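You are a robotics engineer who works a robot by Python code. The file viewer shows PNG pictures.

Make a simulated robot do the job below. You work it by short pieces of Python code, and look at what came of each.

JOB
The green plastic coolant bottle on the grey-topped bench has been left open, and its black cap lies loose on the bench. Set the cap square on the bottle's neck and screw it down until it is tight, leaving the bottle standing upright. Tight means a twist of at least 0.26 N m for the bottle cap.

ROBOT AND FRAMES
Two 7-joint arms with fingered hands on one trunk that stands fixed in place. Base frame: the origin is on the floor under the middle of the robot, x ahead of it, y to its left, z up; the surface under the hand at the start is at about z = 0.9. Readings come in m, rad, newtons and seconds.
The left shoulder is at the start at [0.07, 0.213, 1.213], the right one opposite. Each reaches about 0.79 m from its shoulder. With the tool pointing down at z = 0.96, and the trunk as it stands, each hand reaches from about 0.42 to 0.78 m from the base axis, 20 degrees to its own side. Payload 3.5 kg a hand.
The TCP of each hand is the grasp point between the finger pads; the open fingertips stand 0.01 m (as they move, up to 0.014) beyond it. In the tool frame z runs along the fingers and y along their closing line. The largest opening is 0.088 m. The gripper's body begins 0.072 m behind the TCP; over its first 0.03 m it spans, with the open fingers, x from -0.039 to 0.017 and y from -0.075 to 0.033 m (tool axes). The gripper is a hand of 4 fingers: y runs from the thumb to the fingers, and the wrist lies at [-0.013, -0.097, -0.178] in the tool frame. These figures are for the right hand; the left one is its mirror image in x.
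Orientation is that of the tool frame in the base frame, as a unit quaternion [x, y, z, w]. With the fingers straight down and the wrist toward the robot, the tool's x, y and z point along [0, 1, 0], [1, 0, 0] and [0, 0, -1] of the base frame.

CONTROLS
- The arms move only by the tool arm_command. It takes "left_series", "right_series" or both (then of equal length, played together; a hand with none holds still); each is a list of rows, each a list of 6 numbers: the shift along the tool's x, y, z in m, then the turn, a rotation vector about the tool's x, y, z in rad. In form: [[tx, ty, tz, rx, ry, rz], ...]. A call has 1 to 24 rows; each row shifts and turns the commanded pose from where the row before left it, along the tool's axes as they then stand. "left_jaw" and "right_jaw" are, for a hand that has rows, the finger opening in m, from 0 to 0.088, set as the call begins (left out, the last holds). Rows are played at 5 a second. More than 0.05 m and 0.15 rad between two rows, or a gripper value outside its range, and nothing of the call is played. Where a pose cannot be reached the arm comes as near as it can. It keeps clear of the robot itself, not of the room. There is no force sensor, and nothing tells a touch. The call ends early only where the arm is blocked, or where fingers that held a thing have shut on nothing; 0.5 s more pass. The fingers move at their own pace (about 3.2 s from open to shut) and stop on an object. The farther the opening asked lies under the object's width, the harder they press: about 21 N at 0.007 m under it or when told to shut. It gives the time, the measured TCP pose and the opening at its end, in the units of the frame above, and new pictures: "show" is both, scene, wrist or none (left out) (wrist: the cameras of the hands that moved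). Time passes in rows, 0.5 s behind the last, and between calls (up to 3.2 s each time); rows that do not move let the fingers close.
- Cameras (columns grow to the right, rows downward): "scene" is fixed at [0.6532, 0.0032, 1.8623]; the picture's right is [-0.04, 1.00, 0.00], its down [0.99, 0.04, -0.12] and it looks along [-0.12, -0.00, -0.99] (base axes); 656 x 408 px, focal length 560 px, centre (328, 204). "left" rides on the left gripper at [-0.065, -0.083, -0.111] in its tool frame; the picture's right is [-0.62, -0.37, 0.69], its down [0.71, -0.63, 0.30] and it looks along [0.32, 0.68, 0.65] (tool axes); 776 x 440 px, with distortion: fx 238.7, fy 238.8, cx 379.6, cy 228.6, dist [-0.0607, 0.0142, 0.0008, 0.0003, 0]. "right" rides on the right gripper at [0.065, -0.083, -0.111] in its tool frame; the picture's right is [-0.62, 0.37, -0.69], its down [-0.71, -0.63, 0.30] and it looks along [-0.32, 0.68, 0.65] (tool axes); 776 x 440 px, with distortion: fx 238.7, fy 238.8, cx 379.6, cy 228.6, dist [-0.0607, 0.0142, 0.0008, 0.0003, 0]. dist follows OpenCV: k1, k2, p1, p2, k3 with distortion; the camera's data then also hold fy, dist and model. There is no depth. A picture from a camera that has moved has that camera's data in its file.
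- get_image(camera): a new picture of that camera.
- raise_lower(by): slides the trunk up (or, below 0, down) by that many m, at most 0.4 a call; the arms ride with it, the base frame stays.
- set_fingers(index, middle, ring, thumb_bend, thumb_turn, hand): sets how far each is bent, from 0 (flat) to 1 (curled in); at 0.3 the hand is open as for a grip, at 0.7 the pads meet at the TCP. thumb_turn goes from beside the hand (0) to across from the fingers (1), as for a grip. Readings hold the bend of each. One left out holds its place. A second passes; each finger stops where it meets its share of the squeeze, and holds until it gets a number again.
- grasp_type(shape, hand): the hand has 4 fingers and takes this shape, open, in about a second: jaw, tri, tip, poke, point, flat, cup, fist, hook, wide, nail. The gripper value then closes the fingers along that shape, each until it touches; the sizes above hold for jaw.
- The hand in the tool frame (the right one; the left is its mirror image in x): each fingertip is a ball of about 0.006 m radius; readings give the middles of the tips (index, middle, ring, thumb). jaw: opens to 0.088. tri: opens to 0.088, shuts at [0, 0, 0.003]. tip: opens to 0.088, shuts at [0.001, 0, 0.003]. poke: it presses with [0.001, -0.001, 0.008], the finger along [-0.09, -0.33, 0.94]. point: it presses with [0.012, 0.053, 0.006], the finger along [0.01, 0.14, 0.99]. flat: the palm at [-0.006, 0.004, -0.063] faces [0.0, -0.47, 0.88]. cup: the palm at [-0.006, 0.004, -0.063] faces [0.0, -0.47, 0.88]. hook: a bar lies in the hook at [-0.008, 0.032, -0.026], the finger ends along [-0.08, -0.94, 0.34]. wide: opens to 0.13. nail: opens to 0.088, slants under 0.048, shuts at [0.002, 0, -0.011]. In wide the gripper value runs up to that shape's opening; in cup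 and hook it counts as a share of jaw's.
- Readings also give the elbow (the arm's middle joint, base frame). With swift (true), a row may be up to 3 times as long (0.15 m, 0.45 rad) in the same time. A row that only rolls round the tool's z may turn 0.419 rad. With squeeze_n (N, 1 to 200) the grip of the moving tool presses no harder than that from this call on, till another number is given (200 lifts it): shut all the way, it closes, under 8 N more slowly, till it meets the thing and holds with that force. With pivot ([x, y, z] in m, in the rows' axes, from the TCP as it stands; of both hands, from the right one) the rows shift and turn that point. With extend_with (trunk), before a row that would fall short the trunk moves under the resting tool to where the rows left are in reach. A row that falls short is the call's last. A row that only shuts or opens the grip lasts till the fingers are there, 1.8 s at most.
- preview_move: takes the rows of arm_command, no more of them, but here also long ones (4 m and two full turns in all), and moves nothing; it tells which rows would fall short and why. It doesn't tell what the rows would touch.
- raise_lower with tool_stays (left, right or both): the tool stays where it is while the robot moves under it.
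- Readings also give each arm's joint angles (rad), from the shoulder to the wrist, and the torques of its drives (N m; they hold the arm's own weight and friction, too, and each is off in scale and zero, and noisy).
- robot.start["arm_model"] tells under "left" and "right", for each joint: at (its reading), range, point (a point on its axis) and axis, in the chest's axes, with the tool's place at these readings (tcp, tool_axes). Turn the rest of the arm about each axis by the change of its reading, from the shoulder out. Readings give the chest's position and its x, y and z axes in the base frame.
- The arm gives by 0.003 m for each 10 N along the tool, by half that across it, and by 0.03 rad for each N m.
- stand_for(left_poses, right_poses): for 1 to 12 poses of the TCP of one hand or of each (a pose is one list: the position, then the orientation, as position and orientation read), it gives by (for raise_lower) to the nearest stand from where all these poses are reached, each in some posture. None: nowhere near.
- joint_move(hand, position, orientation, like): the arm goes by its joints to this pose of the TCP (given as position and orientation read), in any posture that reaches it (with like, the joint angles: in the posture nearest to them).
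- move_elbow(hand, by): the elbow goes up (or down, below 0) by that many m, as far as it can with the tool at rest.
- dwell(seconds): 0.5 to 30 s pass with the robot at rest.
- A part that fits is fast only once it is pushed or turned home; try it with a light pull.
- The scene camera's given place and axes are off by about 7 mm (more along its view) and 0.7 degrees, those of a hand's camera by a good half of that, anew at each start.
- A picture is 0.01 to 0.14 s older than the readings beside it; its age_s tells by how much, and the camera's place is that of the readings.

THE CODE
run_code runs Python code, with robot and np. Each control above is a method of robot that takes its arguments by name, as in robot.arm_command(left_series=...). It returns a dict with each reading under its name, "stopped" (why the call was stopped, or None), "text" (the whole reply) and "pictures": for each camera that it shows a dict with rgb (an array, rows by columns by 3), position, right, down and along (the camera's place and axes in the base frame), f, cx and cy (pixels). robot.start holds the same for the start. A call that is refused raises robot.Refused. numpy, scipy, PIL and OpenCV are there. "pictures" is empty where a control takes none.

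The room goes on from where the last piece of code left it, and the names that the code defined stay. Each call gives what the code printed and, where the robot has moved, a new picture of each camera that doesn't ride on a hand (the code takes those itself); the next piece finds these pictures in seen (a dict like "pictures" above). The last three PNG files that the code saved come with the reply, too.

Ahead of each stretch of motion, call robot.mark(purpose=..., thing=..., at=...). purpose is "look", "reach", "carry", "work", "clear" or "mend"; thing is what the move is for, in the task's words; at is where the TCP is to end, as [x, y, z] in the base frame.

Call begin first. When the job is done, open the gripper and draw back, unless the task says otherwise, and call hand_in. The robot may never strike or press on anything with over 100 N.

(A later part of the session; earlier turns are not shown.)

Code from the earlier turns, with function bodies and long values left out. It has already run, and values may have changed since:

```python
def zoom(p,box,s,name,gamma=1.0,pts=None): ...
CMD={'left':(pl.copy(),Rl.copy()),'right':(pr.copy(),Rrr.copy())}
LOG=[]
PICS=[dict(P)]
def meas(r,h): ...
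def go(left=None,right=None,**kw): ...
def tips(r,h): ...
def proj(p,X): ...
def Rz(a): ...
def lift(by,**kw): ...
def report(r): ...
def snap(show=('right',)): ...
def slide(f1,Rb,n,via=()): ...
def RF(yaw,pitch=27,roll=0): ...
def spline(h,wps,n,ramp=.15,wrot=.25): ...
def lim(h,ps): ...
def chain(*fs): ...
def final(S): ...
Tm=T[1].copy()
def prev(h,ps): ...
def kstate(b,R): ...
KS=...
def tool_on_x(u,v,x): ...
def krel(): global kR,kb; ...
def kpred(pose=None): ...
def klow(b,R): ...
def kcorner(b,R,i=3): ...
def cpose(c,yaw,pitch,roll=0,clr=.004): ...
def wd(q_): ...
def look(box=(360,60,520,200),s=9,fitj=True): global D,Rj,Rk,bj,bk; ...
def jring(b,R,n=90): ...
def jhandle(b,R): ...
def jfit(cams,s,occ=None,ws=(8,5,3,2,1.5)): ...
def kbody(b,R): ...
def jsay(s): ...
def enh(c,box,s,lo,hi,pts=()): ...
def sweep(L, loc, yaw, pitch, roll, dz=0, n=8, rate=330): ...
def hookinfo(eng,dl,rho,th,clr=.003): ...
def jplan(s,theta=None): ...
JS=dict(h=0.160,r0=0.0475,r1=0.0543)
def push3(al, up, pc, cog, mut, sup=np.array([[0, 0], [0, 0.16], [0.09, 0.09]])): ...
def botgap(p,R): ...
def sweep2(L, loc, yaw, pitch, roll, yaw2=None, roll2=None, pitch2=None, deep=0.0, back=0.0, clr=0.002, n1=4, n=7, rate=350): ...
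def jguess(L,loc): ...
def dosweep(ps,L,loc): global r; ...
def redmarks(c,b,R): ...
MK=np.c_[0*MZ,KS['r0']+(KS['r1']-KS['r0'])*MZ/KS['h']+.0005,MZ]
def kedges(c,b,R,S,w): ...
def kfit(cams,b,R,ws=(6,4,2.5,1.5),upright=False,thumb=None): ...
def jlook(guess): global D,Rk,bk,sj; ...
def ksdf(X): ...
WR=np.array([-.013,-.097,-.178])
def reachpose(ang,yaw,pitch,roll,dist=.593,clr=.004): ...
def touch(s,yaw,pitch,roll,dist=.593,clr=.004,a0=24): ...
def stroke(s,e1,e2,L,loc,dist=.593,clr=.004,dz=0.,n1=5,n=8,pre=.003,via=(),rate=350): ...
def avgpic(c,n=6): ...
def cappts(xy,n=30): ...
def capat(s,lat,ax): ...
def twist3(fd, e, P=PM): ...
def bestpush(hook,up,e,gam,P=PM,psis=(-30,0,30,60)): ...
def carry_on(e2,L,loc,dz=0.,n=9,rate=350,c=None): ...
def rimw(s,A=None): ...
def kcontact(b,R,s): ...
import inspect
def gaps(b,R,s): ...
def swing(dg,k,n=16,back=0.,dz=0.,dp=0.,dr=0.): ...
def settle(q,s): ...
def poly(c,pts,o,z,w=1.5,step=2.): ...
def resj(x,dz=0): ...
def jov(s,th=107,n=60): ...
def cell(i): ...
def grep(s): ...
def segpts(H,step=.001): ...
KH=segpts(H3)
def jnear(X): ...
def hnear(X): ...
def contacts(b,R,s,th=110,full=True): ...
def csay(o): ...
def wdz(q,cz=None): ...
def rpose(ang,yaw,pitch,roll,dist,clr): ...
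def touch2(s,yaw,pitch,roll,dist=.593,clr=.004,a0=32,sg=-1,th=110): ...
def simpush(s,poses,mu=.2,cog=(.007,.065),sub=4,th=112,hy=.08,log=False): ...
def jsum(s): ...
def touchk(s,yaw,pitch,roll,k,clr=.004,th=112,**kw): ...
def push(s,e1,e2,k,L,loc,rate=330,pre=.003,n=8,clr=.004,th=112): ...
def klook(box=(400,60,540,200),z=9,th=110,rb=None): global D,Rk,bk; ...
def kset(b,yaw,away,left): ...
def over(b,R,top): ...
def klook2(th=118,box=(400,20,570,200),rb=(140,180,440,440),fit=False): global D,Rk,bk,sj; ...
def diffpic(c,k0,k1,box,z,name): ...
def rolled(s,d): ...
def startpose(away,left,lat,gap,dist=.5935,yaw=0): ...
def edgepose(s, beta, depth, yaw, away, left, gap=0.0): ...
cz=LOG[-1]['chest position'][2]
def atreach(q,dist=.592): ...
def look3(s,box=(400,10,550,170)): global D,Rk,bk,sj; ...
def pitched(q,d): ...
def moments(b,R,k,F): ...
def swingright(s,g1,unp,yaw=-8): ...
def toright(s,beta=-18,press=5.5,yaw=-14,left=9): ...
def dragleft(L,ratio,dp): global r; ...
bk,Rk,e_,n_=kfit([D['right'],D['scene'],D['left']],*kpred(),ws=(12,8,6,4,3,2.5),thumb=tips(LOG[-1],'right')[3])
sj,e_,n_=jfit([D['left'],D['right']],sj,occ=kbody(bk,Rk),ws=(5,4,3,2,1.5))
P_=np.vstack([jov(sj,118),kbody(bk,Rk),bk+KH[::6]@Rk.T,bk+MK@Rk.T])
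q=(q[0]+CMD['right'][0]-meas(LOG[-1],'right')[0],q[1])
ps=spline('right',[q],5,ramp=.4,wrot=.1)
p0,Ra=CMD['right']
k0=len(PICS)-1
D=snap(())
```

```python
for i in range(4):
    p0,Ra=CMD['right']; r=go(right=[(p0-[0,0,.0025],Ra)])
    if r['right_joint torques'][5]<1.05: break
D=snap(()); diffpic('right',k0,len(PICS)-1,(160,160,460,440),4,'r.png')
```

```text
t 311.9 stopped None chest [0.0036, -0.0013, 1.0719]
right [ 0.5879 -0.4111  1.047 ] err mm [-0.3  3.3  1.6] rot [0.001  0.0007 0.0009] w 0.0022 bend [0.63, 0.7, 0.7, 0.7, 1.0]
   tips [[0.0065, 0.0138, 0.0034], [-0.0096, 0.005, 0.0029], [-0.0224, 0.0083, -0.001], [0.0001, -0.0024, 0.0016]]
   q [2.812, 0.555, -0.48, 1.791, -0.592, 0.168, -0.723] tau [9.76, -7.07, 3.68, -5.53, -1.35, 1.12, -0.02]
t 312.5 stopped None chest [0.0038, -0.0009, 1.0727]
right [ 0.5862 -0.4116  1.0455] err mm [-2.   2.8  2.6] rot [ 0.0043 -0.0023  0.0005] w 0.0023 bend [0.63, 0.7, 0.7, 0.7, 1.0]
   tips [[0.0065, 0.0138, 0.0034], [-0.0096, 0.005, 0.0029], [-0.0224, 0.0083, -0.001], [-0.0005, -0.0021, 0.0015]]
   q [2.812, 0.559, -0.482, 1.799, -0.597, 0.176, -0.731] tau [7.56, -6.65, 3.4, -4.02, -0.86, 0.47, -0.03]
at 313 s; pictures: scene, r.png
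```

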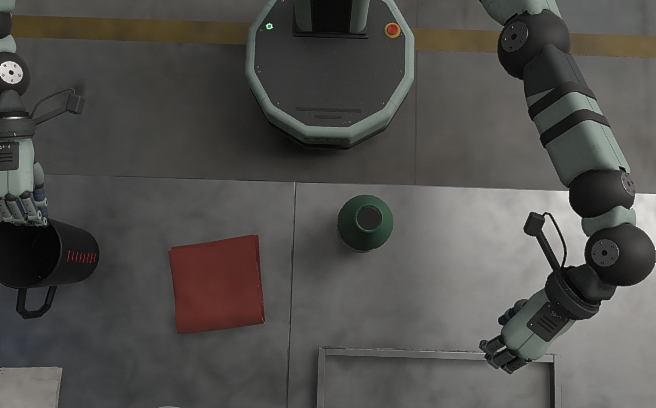

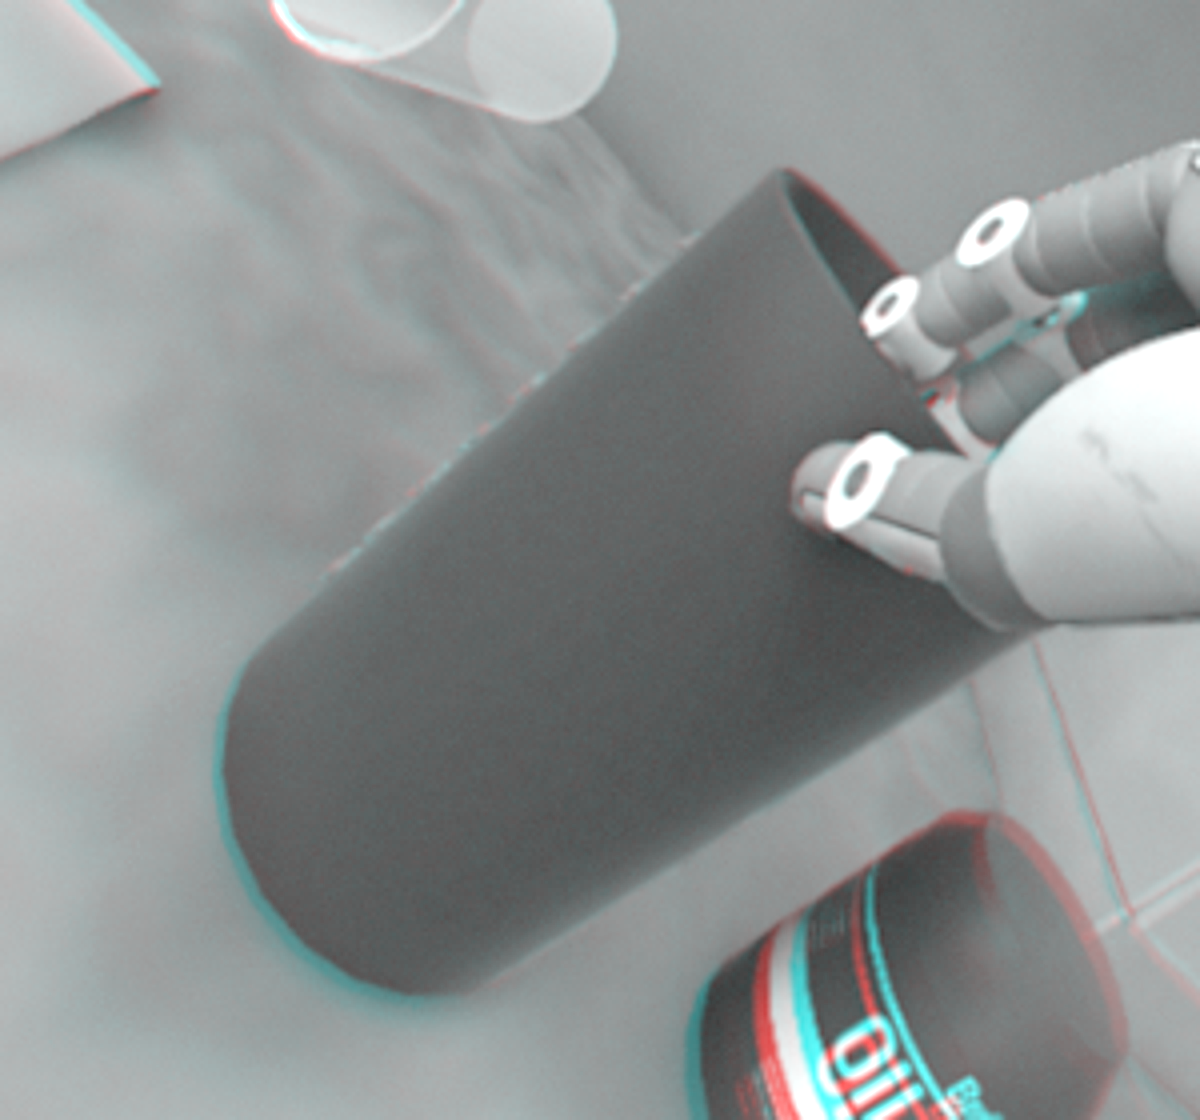

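```python
p0,Ra=CMD['right']
robot.mark(purpose='clear',thing='black oil jug',at=(p0+[0,0,.05]).tolist())
r=go(right=[(p0+[0,0,.001],Ra)]*5,right_jaw=.036)
q=(np.array([.60,-.345,1.115]),RF(-20,38,0))
ps=spline('right',[(p0+[-.002,0,.035],Ra),q],8,ramp=.3,wrot=.1); t=prev('right',ps); print(t)
if r['right_width']>.028 and 'every' in t:
    r=go(right=ps)
    r=robot.set_fingers(index=.08,middle=.08,ring=.08,thumb_bend=.1,thumb_turn=0.,hand='right'); LOG.append(r); report(r)
D=snap(()); zoom(D['right'],(0,0,776,440),2,'r.png',.6)
```

```text
t 315.4 stopped None chest [0.0043, -0.0008, 1.0726]
right [ 0.5862 -0.4113  1.0433] err mm [-2.   3.1 -0.6] rot [ 0.0043 -0.0023  0.0005] w 0.0366 bend [0.54, 0.54, 0.53, 0.52, 1.0]
   tips [[0.0051, 0.023, 0.0044], [-0.0089, 0.024, 0.0037], [-0.0233, 0.0251, -0.0005], [-0.0014, -0.0249, 0.0019]]
   q [2.805, 0.562, -0.478, 1.796, -0.597, 0.178, -0.731] tau [8.44, -6.35, 2.8, -4.67, -0.91, 0.56, -0.01]
every row is in reach

Traceback (most recent call last):
  File "code245", line 7, in <module>
    r=go(right=ps)
  File "code6", line 30, in go
    r=robot.arm_command(**a,**kw)
Refused: row 6 steps farther than a row can; nothing moved
at 315 s; pictures: scene
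```

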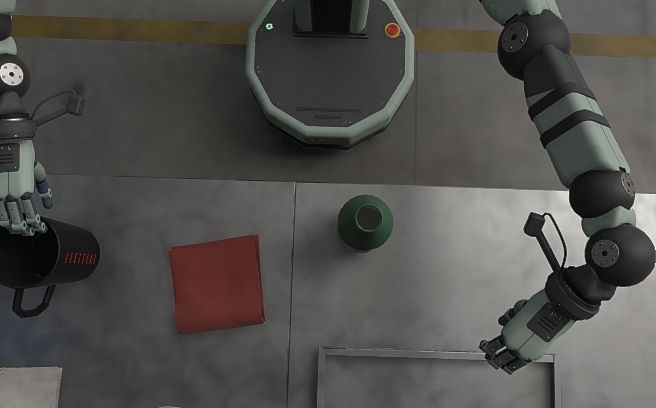

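```python
ps=spline('right',[(p0+[-.002,0,.035],Ra),q],11,ramp=.3,wrot=.15); t=prev('right',ps); print(t,lim('right',ps))
r=go(right=ps)
r=robot.set_fingers(index=.08,middle=.08,ring=.08,thumb_bend=.1,thumb_turn=0.,hand='right'); LOG.append(r); report(r)
D=snap(()); zoom(D['right'],(0,0,776,440),2,'r.png',.6)
```

```text
every row is in reach
 (np.float64(0.018), np.float64(0.111))
t 318.8 stopped None chest [0.0035, 0.0006, 1.0746]
right [ 0.5993 -0.3432  1.1145] err mm [-0.7  1.8 -0.5] rot [-0.0004 -0.0011  0.0001] w 0.0366 bend [0.54, 0.54, 0.53, 0.52, 1.0]
   tips [[0.0051, 0.023, 0.0044], [-0.0089, 0.024, 0.0037], [-0.0233, 0.0251, -0.0005], [-0.0014, -0.0249, 0.0019]]
   q [2.854, -0.079, -0.302, 1.962, 0.037, 0.379, 0.187] tau [8.9, 0.1, -0.69, -5.56, 0.25, 0.84, 0.0]
t 320.1 stopped None chest [0.0035, 0.0006, 1.0746]
right [ 0.5994 -0.3432  1.1146] err mm [-0.6  1.8 -0.4] rot [-0.0004 -0.0011  0.0001] w 0.1134 bend [0.18, 0.18, 0.17, 0.16, 0.74]
   tips [[0.0071, 0.0637, -0.0055], [-0.0093, 0.0667, -0.0022], [-0.0249, 0.065, -0.0082], [0.0316, -0.0615, -0.0077]]
   q [2.854, -0.079, -0.302, 1.962, 0.037, 0.379, 0.187] tau [9.28, -0.44, -0.68, -5.15, 0.3, 0.74, 0.02]
at 320 s; pictures: scene, r.png
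```

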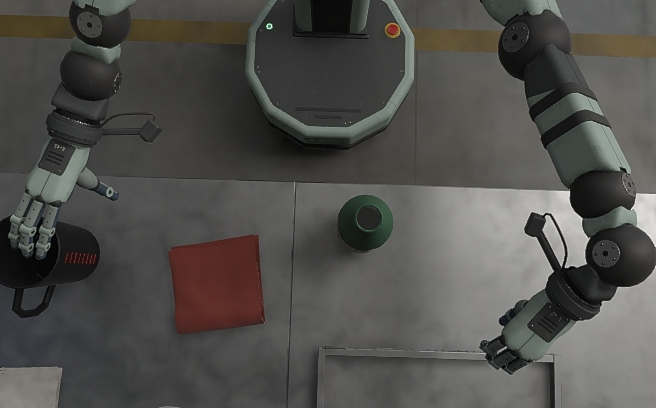

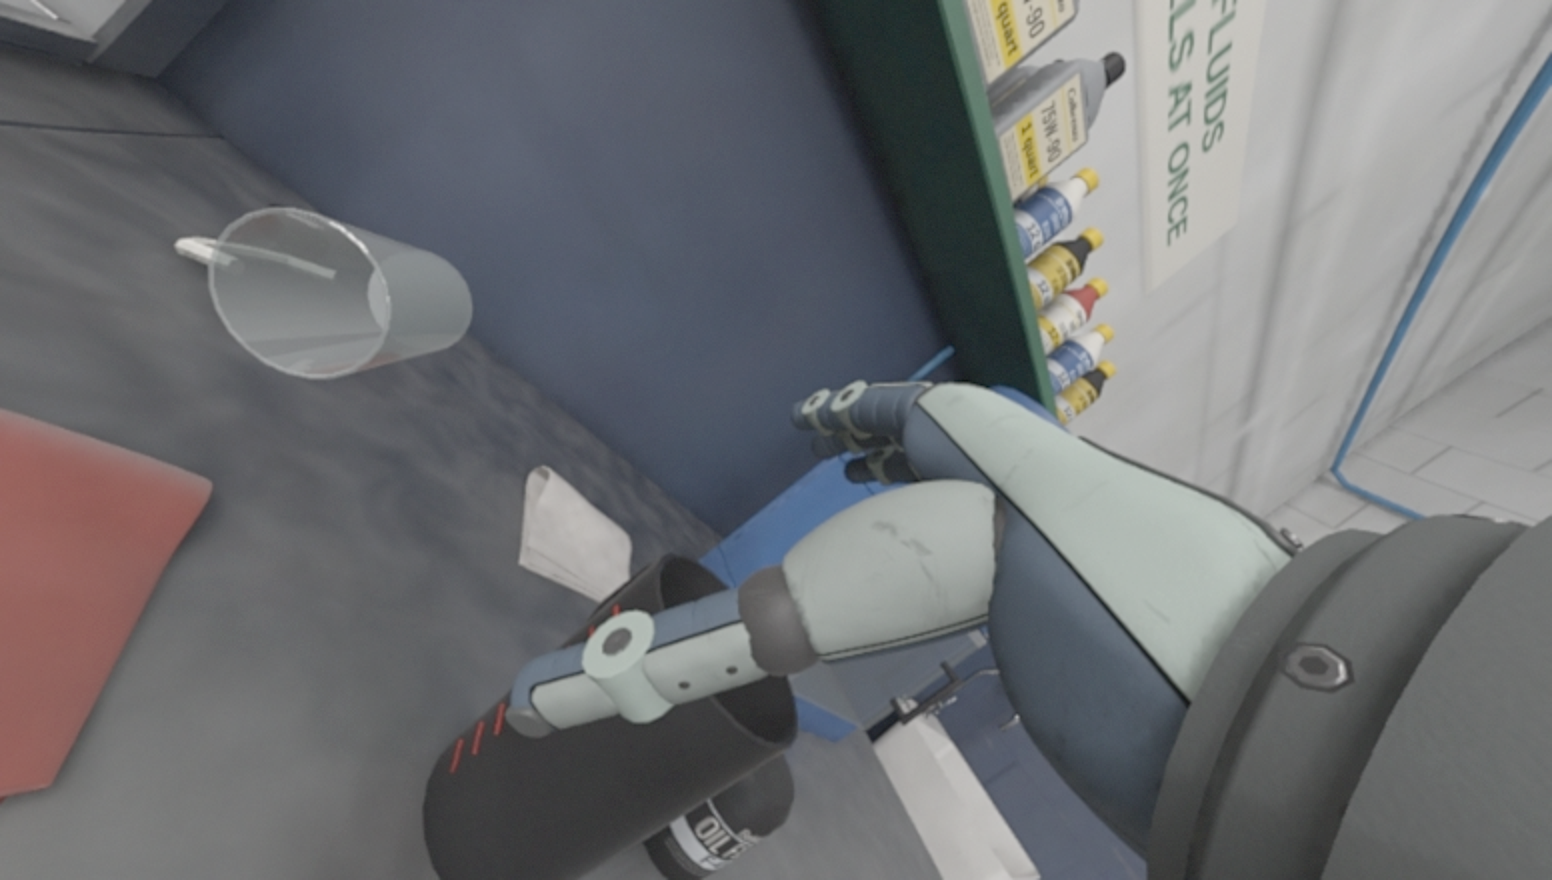

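```python
KP=len(PICS)-1
sj,e_,n_=jfit([D['left'],D['right']],sj,ws=(5,4,3,2,1.5)); print(jsum(sj),e_,n_)
b_,R_=jplan(sj); f_=Rz(sj[2])[:,0]; up=np.cross(f_,R_[:,2]); FT=b_+R_[:,2]*.152+.060*(np.cos(.27)*up-np.sin(.27)*f_); print(FT)
Rb=RF(-3,32,18)
ps=slide(FT+[0,0,.007],Rb,14,via=[np.array([.76,-.30,1.14]),FT+[-.02,0,.04]]); t=prev('right',ps); print(t,lim('right',ps),wdz(ps[-1],cz))
if 'every' in t:
    robot.mark(purpose='mend',thing='clear jug, to fetch the black cap',at=ps[-1][0].tolist())
    r=go(right=ps); print(tips(r,'right')); D=snap(()); zoom(D['right'],(150,120,520,440),3,'r.png',.6,proj(D['right'],np.vstack([jov(sj,118),tips(r,'right')])))
```

```text
s [ 1.0445 -0.2552 70.1243] mid [ 0.9693 -0.228 ] minx 0.8756 0.42 [151, 155]
[ 0.8981 -0.2193  1.0116]
every row is in reach
 (np.float64(0.029), np.float64(0.041)) 0.5894010951937868
t 323.9 stopped None chest [0.0048, 0.0, 1.0741]
right [ 0.8347 -0.1903  0.9737] err mm [-1.7  2.  -1.1] rot [ 0.0019 -0.0025  0.0003] w 0.1344 bend [0.07, 0.08, 0.08, 0.13, 0.0]
   tips [[0.0086, 0.0739, -0.013], [-0.0099, 0.0798, -0.0081], [-0.0258, 0.0746, -0.013], [0.0915, -0.0355, -0.073]]
   q [1.841, 0.023, -0.031, 0.56, -0.099, -0.051, 0.333] tau [17.51, 0.47, 0.56, -6.22, 0.1, 0.65, 0.03]
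[[ 0.8899 -0.2006  1.0242]
 [ 0.8966 -0.2183  1.0175]
 [ 0.8888 -0.2334  1.0139]
 [ 0.7697 -0.1133  1.0429]]
at 324 s; pictures: scene, r.png
```

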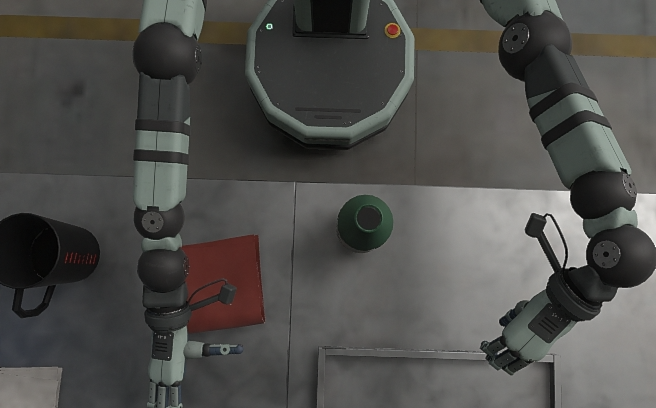

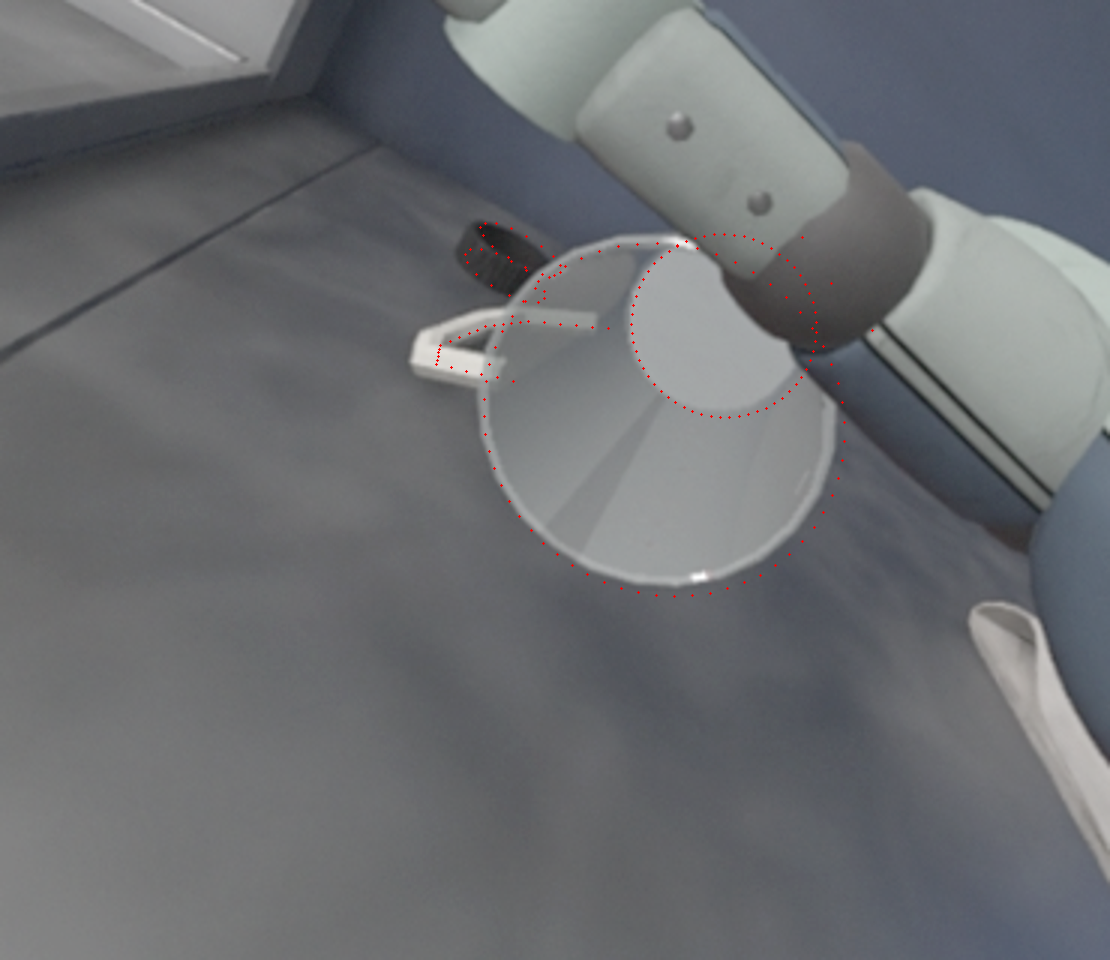

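```python
s_,e_,n_=jfit([D['right']],sj,occ=None,ws=(6,4,3,2,1.5)); print(jsum(s_),e_,n_)
F1=np.array([.9055,-.2195,1.0088]); Rb=RF(-3,38,18); dv=Rz(sj[2]+6)[:,1]
ps=chain(lambda:slide(F1,Rb,4,via=[F1+[0,0,.01]]),lambda:slide(F1+.055*dv,RF(-3,33,18),7)); t=prev('right',ps); print(t,lim('right',ps),max(wdz(q_,cz) for q_ in ps))
if 'every' in t:
    robot.mark(purpose='mend',thing='clear jug, to fetch the black cap',at=ps[-1][0].tolist())
    r=go(right=ps); D=snap(()); sj,e_,n_=jfit([D['left'],D['right']],s_+[-.05,.017,2],ws=(12,8,5,3,2,1.5)); print(jsum(sj),e_,n_)
    zoom(D['left'],(400,0,600,170),6,'l.png',.6,proj(D['left'],np.vstack([jov(sj,118),tips(r,'right')])))
```

```text
s [ 1.048  -0.2528 70.1532] mid [ 0.9728 -0.2257] minx 0.8791 0.11 [118]
every row is in reach
 (np.float64(0.01), np.float64(0.032)) 0.5939712468191032
t 327.2 stopped None chest [0.0048, 0.0, 1.0741]
right [ 0.7912 -0.1773  0.9661] err mm [-0.1  1.7  2.2] rot [-0.     -0.0028  0.0009] w 0.1353 bend [0.07, 0.08, 0.08, 0.1, 0.0]
   tips [[0.0086, 0.0739, -0.013], [-0.0091, 0.0792, -0.0076], [-0.0258, 0.0746, -0.013], [0.0908, -0.0355, -0.074]]
   q [2.072, -0.01, -0.024, 1.073, -0.072, 0.248, 0.321] tau [16.44, 1.33, 0.44, -5.34, 0.0, 0.79, 0.03]
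s [ 1.041  -0.2574 66.7162] mid [ 0.9676 -0.2258] minx 0.8726 0.4 [148, 103]
at 327 s; pictures: scene, l.png
```

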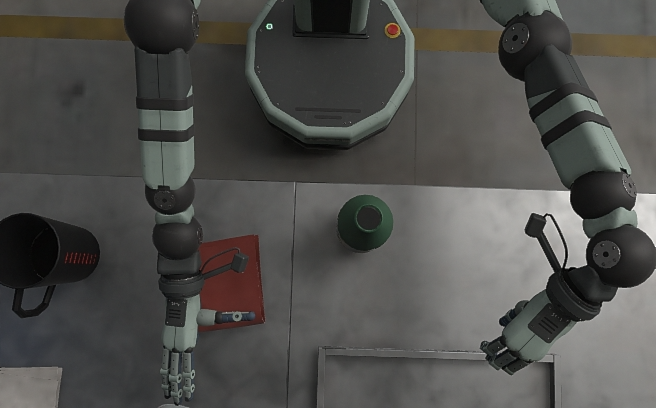

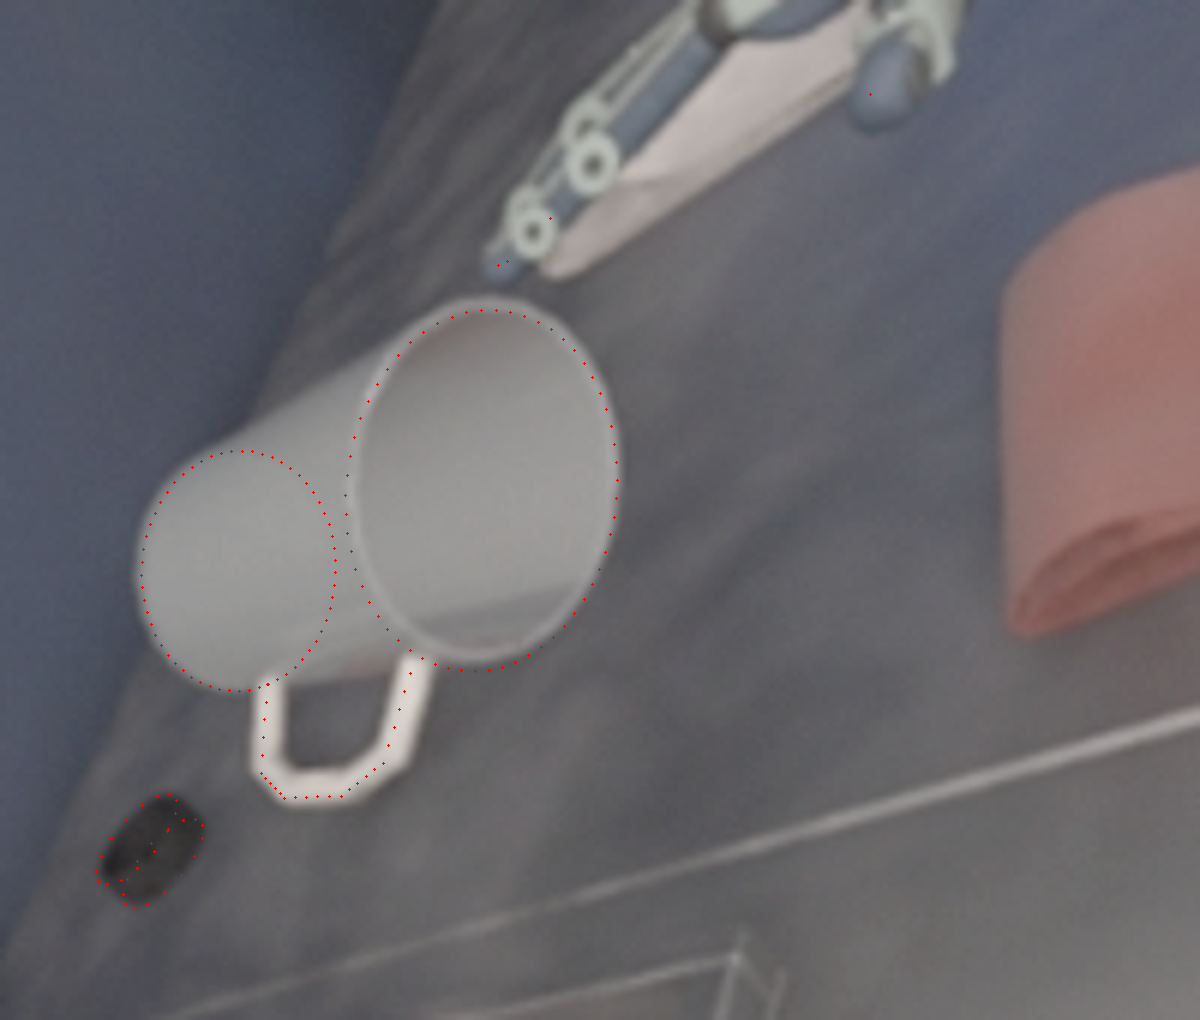

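```python
r=lift(-.055); cz=r['chest position'][2]
D=snap(()); s_,e_,n_=jfit([D['right']],sj,ws=(6,4,3,2,1.5)); print(jsum(s_),e_,n_); sj=(sj+s_)/2
b_,R_=jplan(sj); G=Rz(sj[2]); lip=b_+R_[:,2]*.16+G[:,1]*.002; lip[2]=0
F1=lip+G@[-.018,-.0095,0]+[0,0,.9055]; Rb=RF(-4,30,5); print(F1)
ps=slide(F1,Rb,7,via=[F1+[-.002,.004,.045],F1+[0,.002,.03]]); t=prev('right',ps); print(t,lim('right',ps),[round(wdz(q_,cz),4) for q_ in ps])
TT=np.array(r['right_fingertips'])[:3]
for p,R in ps:
    X=(p+TT@R.T-b_)@R_; print((np.linalg.norm(X-jnear(X),axis=1)-.007).round(4),(.16-X[:,2]).round(4))
```

```text
t 328.4 stopped None chest [0.0039, 0.0009, 1.0187]
right [ 0.7898 -0.1772  0.9109] err mm [0. 0. 0.] rot [-0.0015 -0.004   0.0003] w 0.1354 bend [0.07, 0.08, 0.08, 0.09, 0.0]
   tips [[0.0086, 0.0739, -0.013], [-0.0091, 0.0792, -0.0076], [-0.0258, 0.0746, -0.013], [0.0908, -0.0355, -0.074]]
   q [2.072, -0.021, -0.044, 1.072, -0.079, 0.248, 0.339] tau [16.45, 1.38, 0.21, -5.75, 0.08, 0.77, 0.03]
s [ 1.0346 -0.2685 61.6353] mid [ 0.9642 -0.2305] minx 0.8680 0.28 [93]
[ 0.8928 -0.2128  0.9055]
every row is in reach
 (np.float64(0.014), np.float64(0.041)) [np.float64(0.5457), np.float64(0.5589), np.float64(0.5714), np.float64(0.5806), np.float64(0.5851), np.float64(0.5872), np.float64(0.5878)]
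[0.0506 0.0332 0.0243] [-0.0429 -0.0295 -0.0293]
[0.046  0.0281 0.0145] [-0.0305 -0.0171 -0.0169]
[0.0431 0.0259 0.0089] [-0.0188 -0.0054 -0.0052]
[0.0336 0.0212 0.0061] [-0.01    0.0034  0.0035]
[ 0.02    0.0108 -0.0008] [-0.0059  0.0075  0.0075]
[ 0.0064 -0.0016 -0.0036] [-0.0044  0.009   0.0091]
[ 0.0018 -0.0062  0.0001] [-0.004   0.0093  0.0094]
at 328 s; pictures: scene
```

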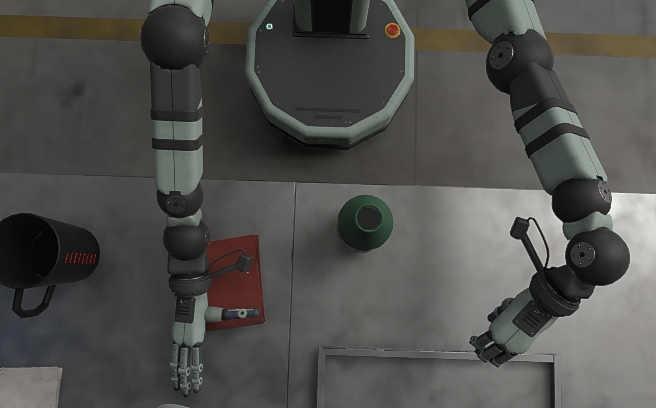

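```python
F1=F1+G@[.001,-.005,0]
ps=slide(F1,Rb,8,via=[F1+[-.002,.004,.045],F1+[0,.002,.03]]); t=prev('right',ps); print(t,[round(wdz(q_,cz),4) for q_ in ps])
if 'every' in t:
    robot.mark(purpose='mend',thing='clear jug, to fetch the black cap',at=ps[-1][0].tolist())
    r=go(right=ps); print(tips(r,'right')); D=snap(()); s_,e_,n_=jfit([D['left'],D['right']],rolled(sj,.018),ws=(12,8,5,3,2,1.5)); print(jsum(s_),e_,n_)
    zoom(D['left'],(400,0,600,170),6,'l.png',.6,proj(D['left'],np.vstack([jov(s_,100),tips(r,'right')])))
```

```text
every row is in reach
 [np.float64(0.5448), np.float64(0.5564), np.float64(0.5685), np.float64(0.5795), np.float64(0.587), np.float64(0.5905), np.float64(0.5922), np.float64(0.5927)]
t 330.5 stopped None chest [0.0034, 0.0011, 1.0187]
right [ 0.8365 -0.1945  0.8619] err mm [2.4 2.  2.2] rot [-0.0022 -0.0036  0.0031] w 0.1358 bend [0.04, 0.07, 0.07, 0.08, 0.0]
   tips [[0.0087, 0.0769, -0.0153], [-0.0089, 0.0805, -0.0085], [-0.027, 0.0747, -0.0145], [0.0908, -0.0355, -0.074]]
   q [1.592, -0.026, -0.14, 0.211, -0.007, -0.206, 0.244] tau [14.13, 0.9, 0.19, -4.03, 0.07, -0.13, 0.02]
[[ 0.8954 -0.1942  0.9144]
 [ 0.9008 -0.2118  0.9088]
 [ 0.8916 -0.2294  0.9095]
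 [ 0.7745 -0.1036  0.9156]]
s [ 1.036  -0.2798 68.5691] mid [ 0.9616 -0.2506] minx 0.8673 0.56 [134, 95]
at 331 s; pictures: scene, l.png
```

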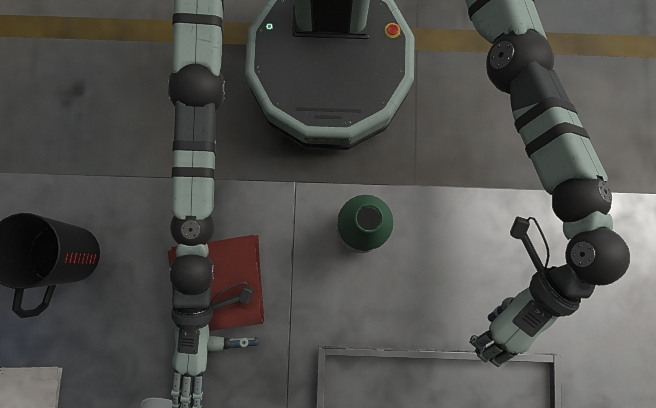

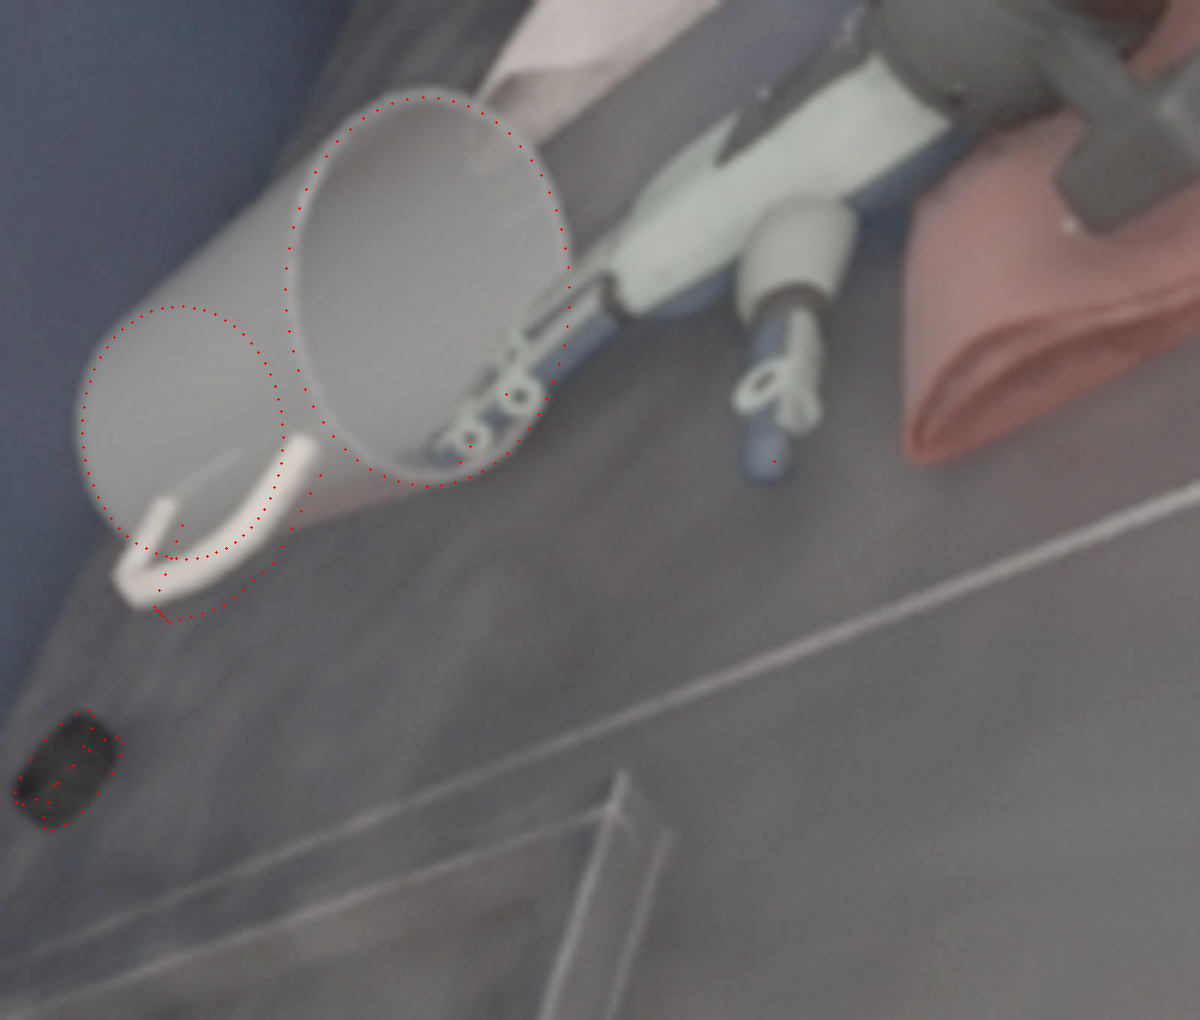

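```python
F2=np.array([.805,-.345,.9052])
ps=chain(lambda:slide(F1+[-.004,-.006,0],RF(-4,17,4),4),lambda:slide(F2,RF(-16,16,4),12,via=[F1+[-.03,-.085,0]]))
t=prev('right',ps); print(t,lim('right',ps),[round(wdz(q_,cz),4) for q_ in ps]); TA=np.array(LOG[-1]['right_fingertips'])
print([(p+R@TA[3]).round(3) for p,R in ps[::2]]); print(ps[-1][0]+TA@ps[-1][1].T,ps[-1][0]+ps[-1][1]@WR)
```

```text
right hand would fall short: row 2 (row 2: the arm is stretched; short by 0.006 m and 0.07 rad; another posture of the arm reaches the last pose; with extend_with the robot looks for a place from which the rows are in reach)
 (np.float64(0.015), np.float64(0.07)) [np.float64(0.5938), np.float64(0.5969), np.float64(0.6016), np.float64(0.6054), np.float64(0.6044), np.float64(0.6013), np.float64(0.5958), np.float64(0.5897), np.float64(0.583), np.float64(0.5756), np.float64(0.5675), np.float64(0.5588), np.float64(0.5493), np.float64(0.5393), np.float64(0.5327), np.float64(0.5304)]
[array([ 0.772, -0.107,  0.919]), array([ 0.771, -0.112,  0.936]), array([ 0.771, -0.116,  0.942]), array([ 0.765, -0.137,  0.942]), array([ 0.756, -0.16 ,  0.943]), array([ 0.742, -0.182,  0.943]), array([ 0.726, -0.201,  0.943]), array([ 0.71 , -0.214,  0.944])]
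[[ 0.8056 -0.3272  0.9126]
 [ 0.806  -0.3452  0.9058]
 [ 0.7939 -0.3609  0.9087]
 [ 0.7082 -0.216   0.9437]] [ 0.5937 -0.2969  1.0192]
at 331 s; pictures: scene
```

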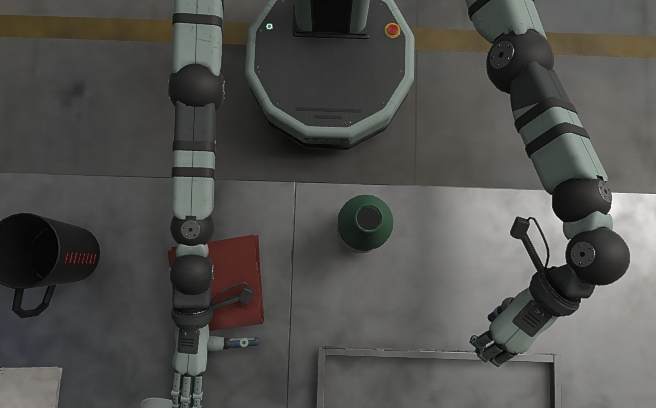

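```python
ps=chain(lambda:slide(F1+[-.019,-.008,0],RF(-4,17,7),4),lambda:slide(F2,RF(-16,16,5),11,via=[F1+[-.04,-.09,0]]))
t=prev('right',ps); print(t,lim('right',ps),max(wdz(q_,cz) for q_ in ps)); print([(p+R@TA[3]).round(3) for p,R in ps[:4]])
if 'every' in t:
    robot.mark(purpose='mend',thing='clear jug, to fetch the black cap',at=ps[-1][0].tolist())
    r=go(right=ps); print(tips(r,'right')); D=snap(())
    zoom(D['left'],(400,0,700,170),4,'l.png',.6); zoom(D['right'],(150,100,520,440),3,'r.png',.6)
```

```text
every row is in reach
 (np.float64(0.015), np.float64(0.071)) 0.5908678421715794
[array([ 0.769, -0.108,  0.92 ]), array([ 0.764, -0.111,  0.93 ]), array([ 0.759, -0.115,  0.941]), array([ 0.757, -0.118,  0.947])]
t 335.1 stopped None chest [0.0038, 0.0009, 1.0187]
right [ 0.7383 -0.3119  0.8767] err mm [1.3 1.6 0.4] rot [-0.0024 -0.0037  0.0013] w 0.1352 bend [0.08, 0.07, 0.1, 0.07, 0.01]
   tips [[0.0086, 0.0744, -0.0122], [-0.0107, 0.0811, -0.0082], [-0.0261, 0.0728, -0.0104], [0.0895, -0.036, -0.0733]]
   q [2.142, 0.061, -0.216, 1.14, -0.054, -0.073, 0.258] tau [14.55, -0.11, -0.71, -3.92, 0.32, 0.08, 0.04]
[[ 0.8053 -0.325   0.9098]
 [ 0.8073 -0.3454  0.9062]
 [ 0.7949 -0.3578  0.9047]
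 [ 0.7084 -0.216   0.9445]]
at 335 s; pictures: scene, l.png, r.png
```

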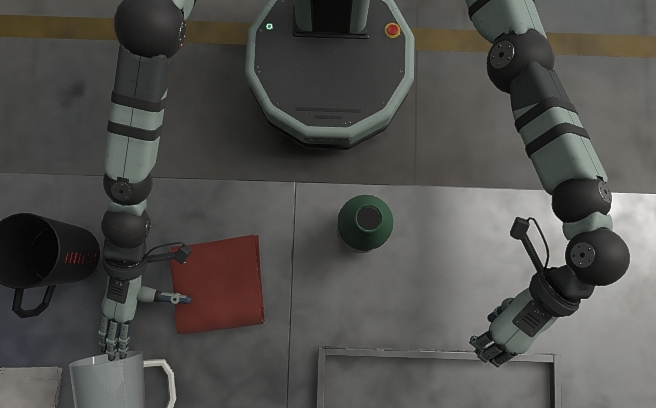

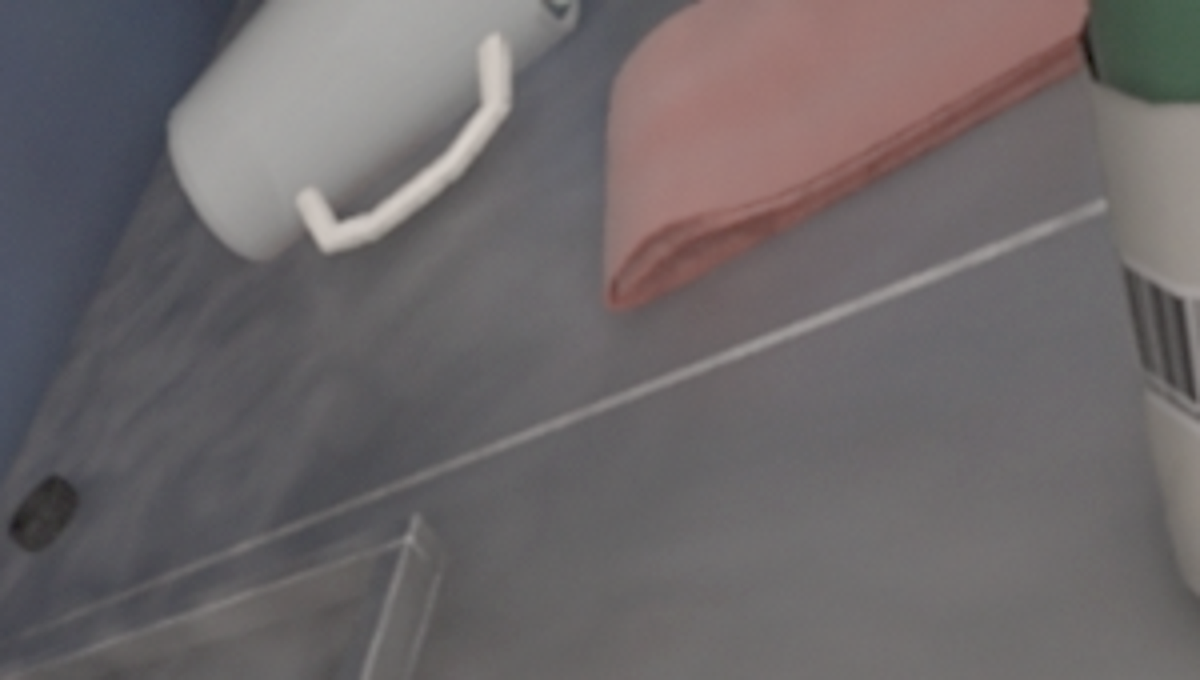

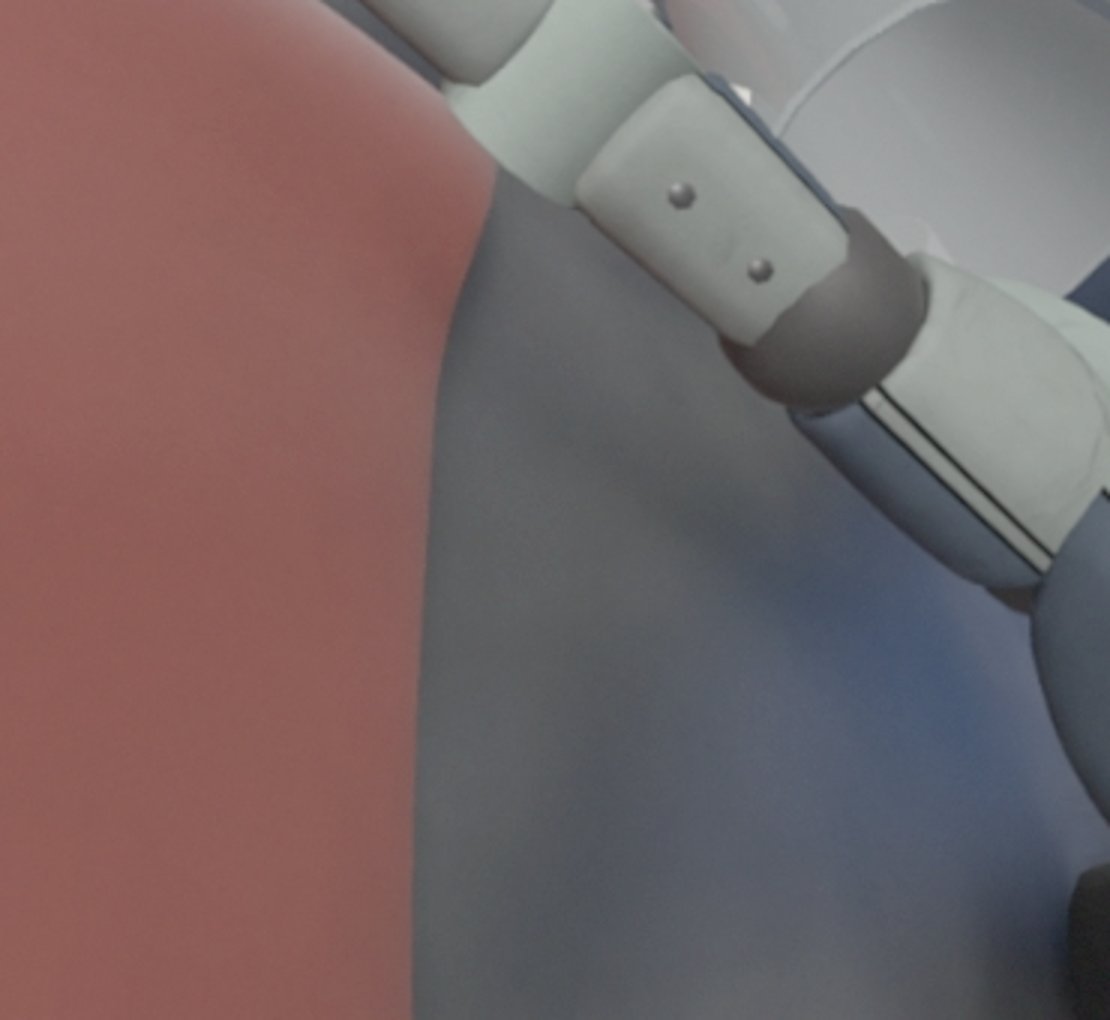

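```python
import inspect
D=snap(())
zoom(D['scene'],(0,0,656,408),2,'s.png',.7); zoom(D['left'],(0,0,776,440),2,'l.png',.6); zoom(D['right'],(0,0,776,440),2,'r.png',.6)
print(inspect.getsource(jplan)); print(JS,KS); print(sj, bk, Rk, kb,kR); report(LOG[-1])
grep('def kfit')
```

```text
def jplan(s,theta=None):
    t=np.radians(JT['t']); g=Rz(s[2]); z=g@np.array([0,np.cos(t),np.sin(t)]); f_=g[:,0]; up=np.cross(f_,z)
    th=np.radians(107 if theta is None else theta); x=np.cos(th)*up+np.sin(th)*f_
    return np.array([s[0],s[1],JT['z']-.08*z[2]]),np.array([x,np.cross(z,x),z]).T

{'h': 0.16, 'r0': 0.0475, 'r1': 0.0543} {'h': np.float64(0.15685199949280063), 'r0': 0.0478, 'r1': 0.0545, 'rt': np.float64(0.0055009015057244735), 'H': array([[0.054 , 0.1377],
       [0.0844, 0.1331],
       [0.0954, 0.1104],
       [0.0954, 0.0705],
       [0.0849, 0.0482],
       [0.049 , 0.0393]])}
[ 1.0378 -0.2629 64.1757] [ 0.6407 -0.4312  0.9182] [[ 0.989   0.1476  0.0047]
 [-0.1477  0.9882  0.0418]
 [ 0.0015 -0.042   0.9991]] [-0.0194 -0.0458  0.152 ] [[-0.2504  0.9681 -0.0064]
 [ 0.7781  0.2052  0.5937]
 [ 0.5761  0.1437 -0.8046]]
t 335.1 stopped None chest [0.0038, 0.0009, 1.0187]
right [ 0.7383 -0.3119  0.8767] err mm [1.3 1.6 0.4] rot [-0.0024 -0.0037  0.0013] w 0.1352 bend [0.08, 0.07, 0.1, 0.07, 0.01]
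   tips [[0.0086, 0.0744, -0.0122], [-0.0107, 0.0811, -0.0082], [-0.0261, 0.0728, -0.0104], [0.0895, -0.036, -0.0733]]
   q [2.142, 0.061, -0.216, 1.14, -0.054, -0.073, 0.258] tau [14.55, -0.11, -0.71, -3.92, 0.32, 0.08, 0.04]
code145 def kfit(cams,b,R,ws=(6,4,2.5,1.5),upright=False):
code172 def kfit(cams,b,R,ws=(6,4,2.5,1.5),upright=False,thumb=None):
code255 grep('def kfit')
at 335 s; pictures: s.png, l.png, r.png
```

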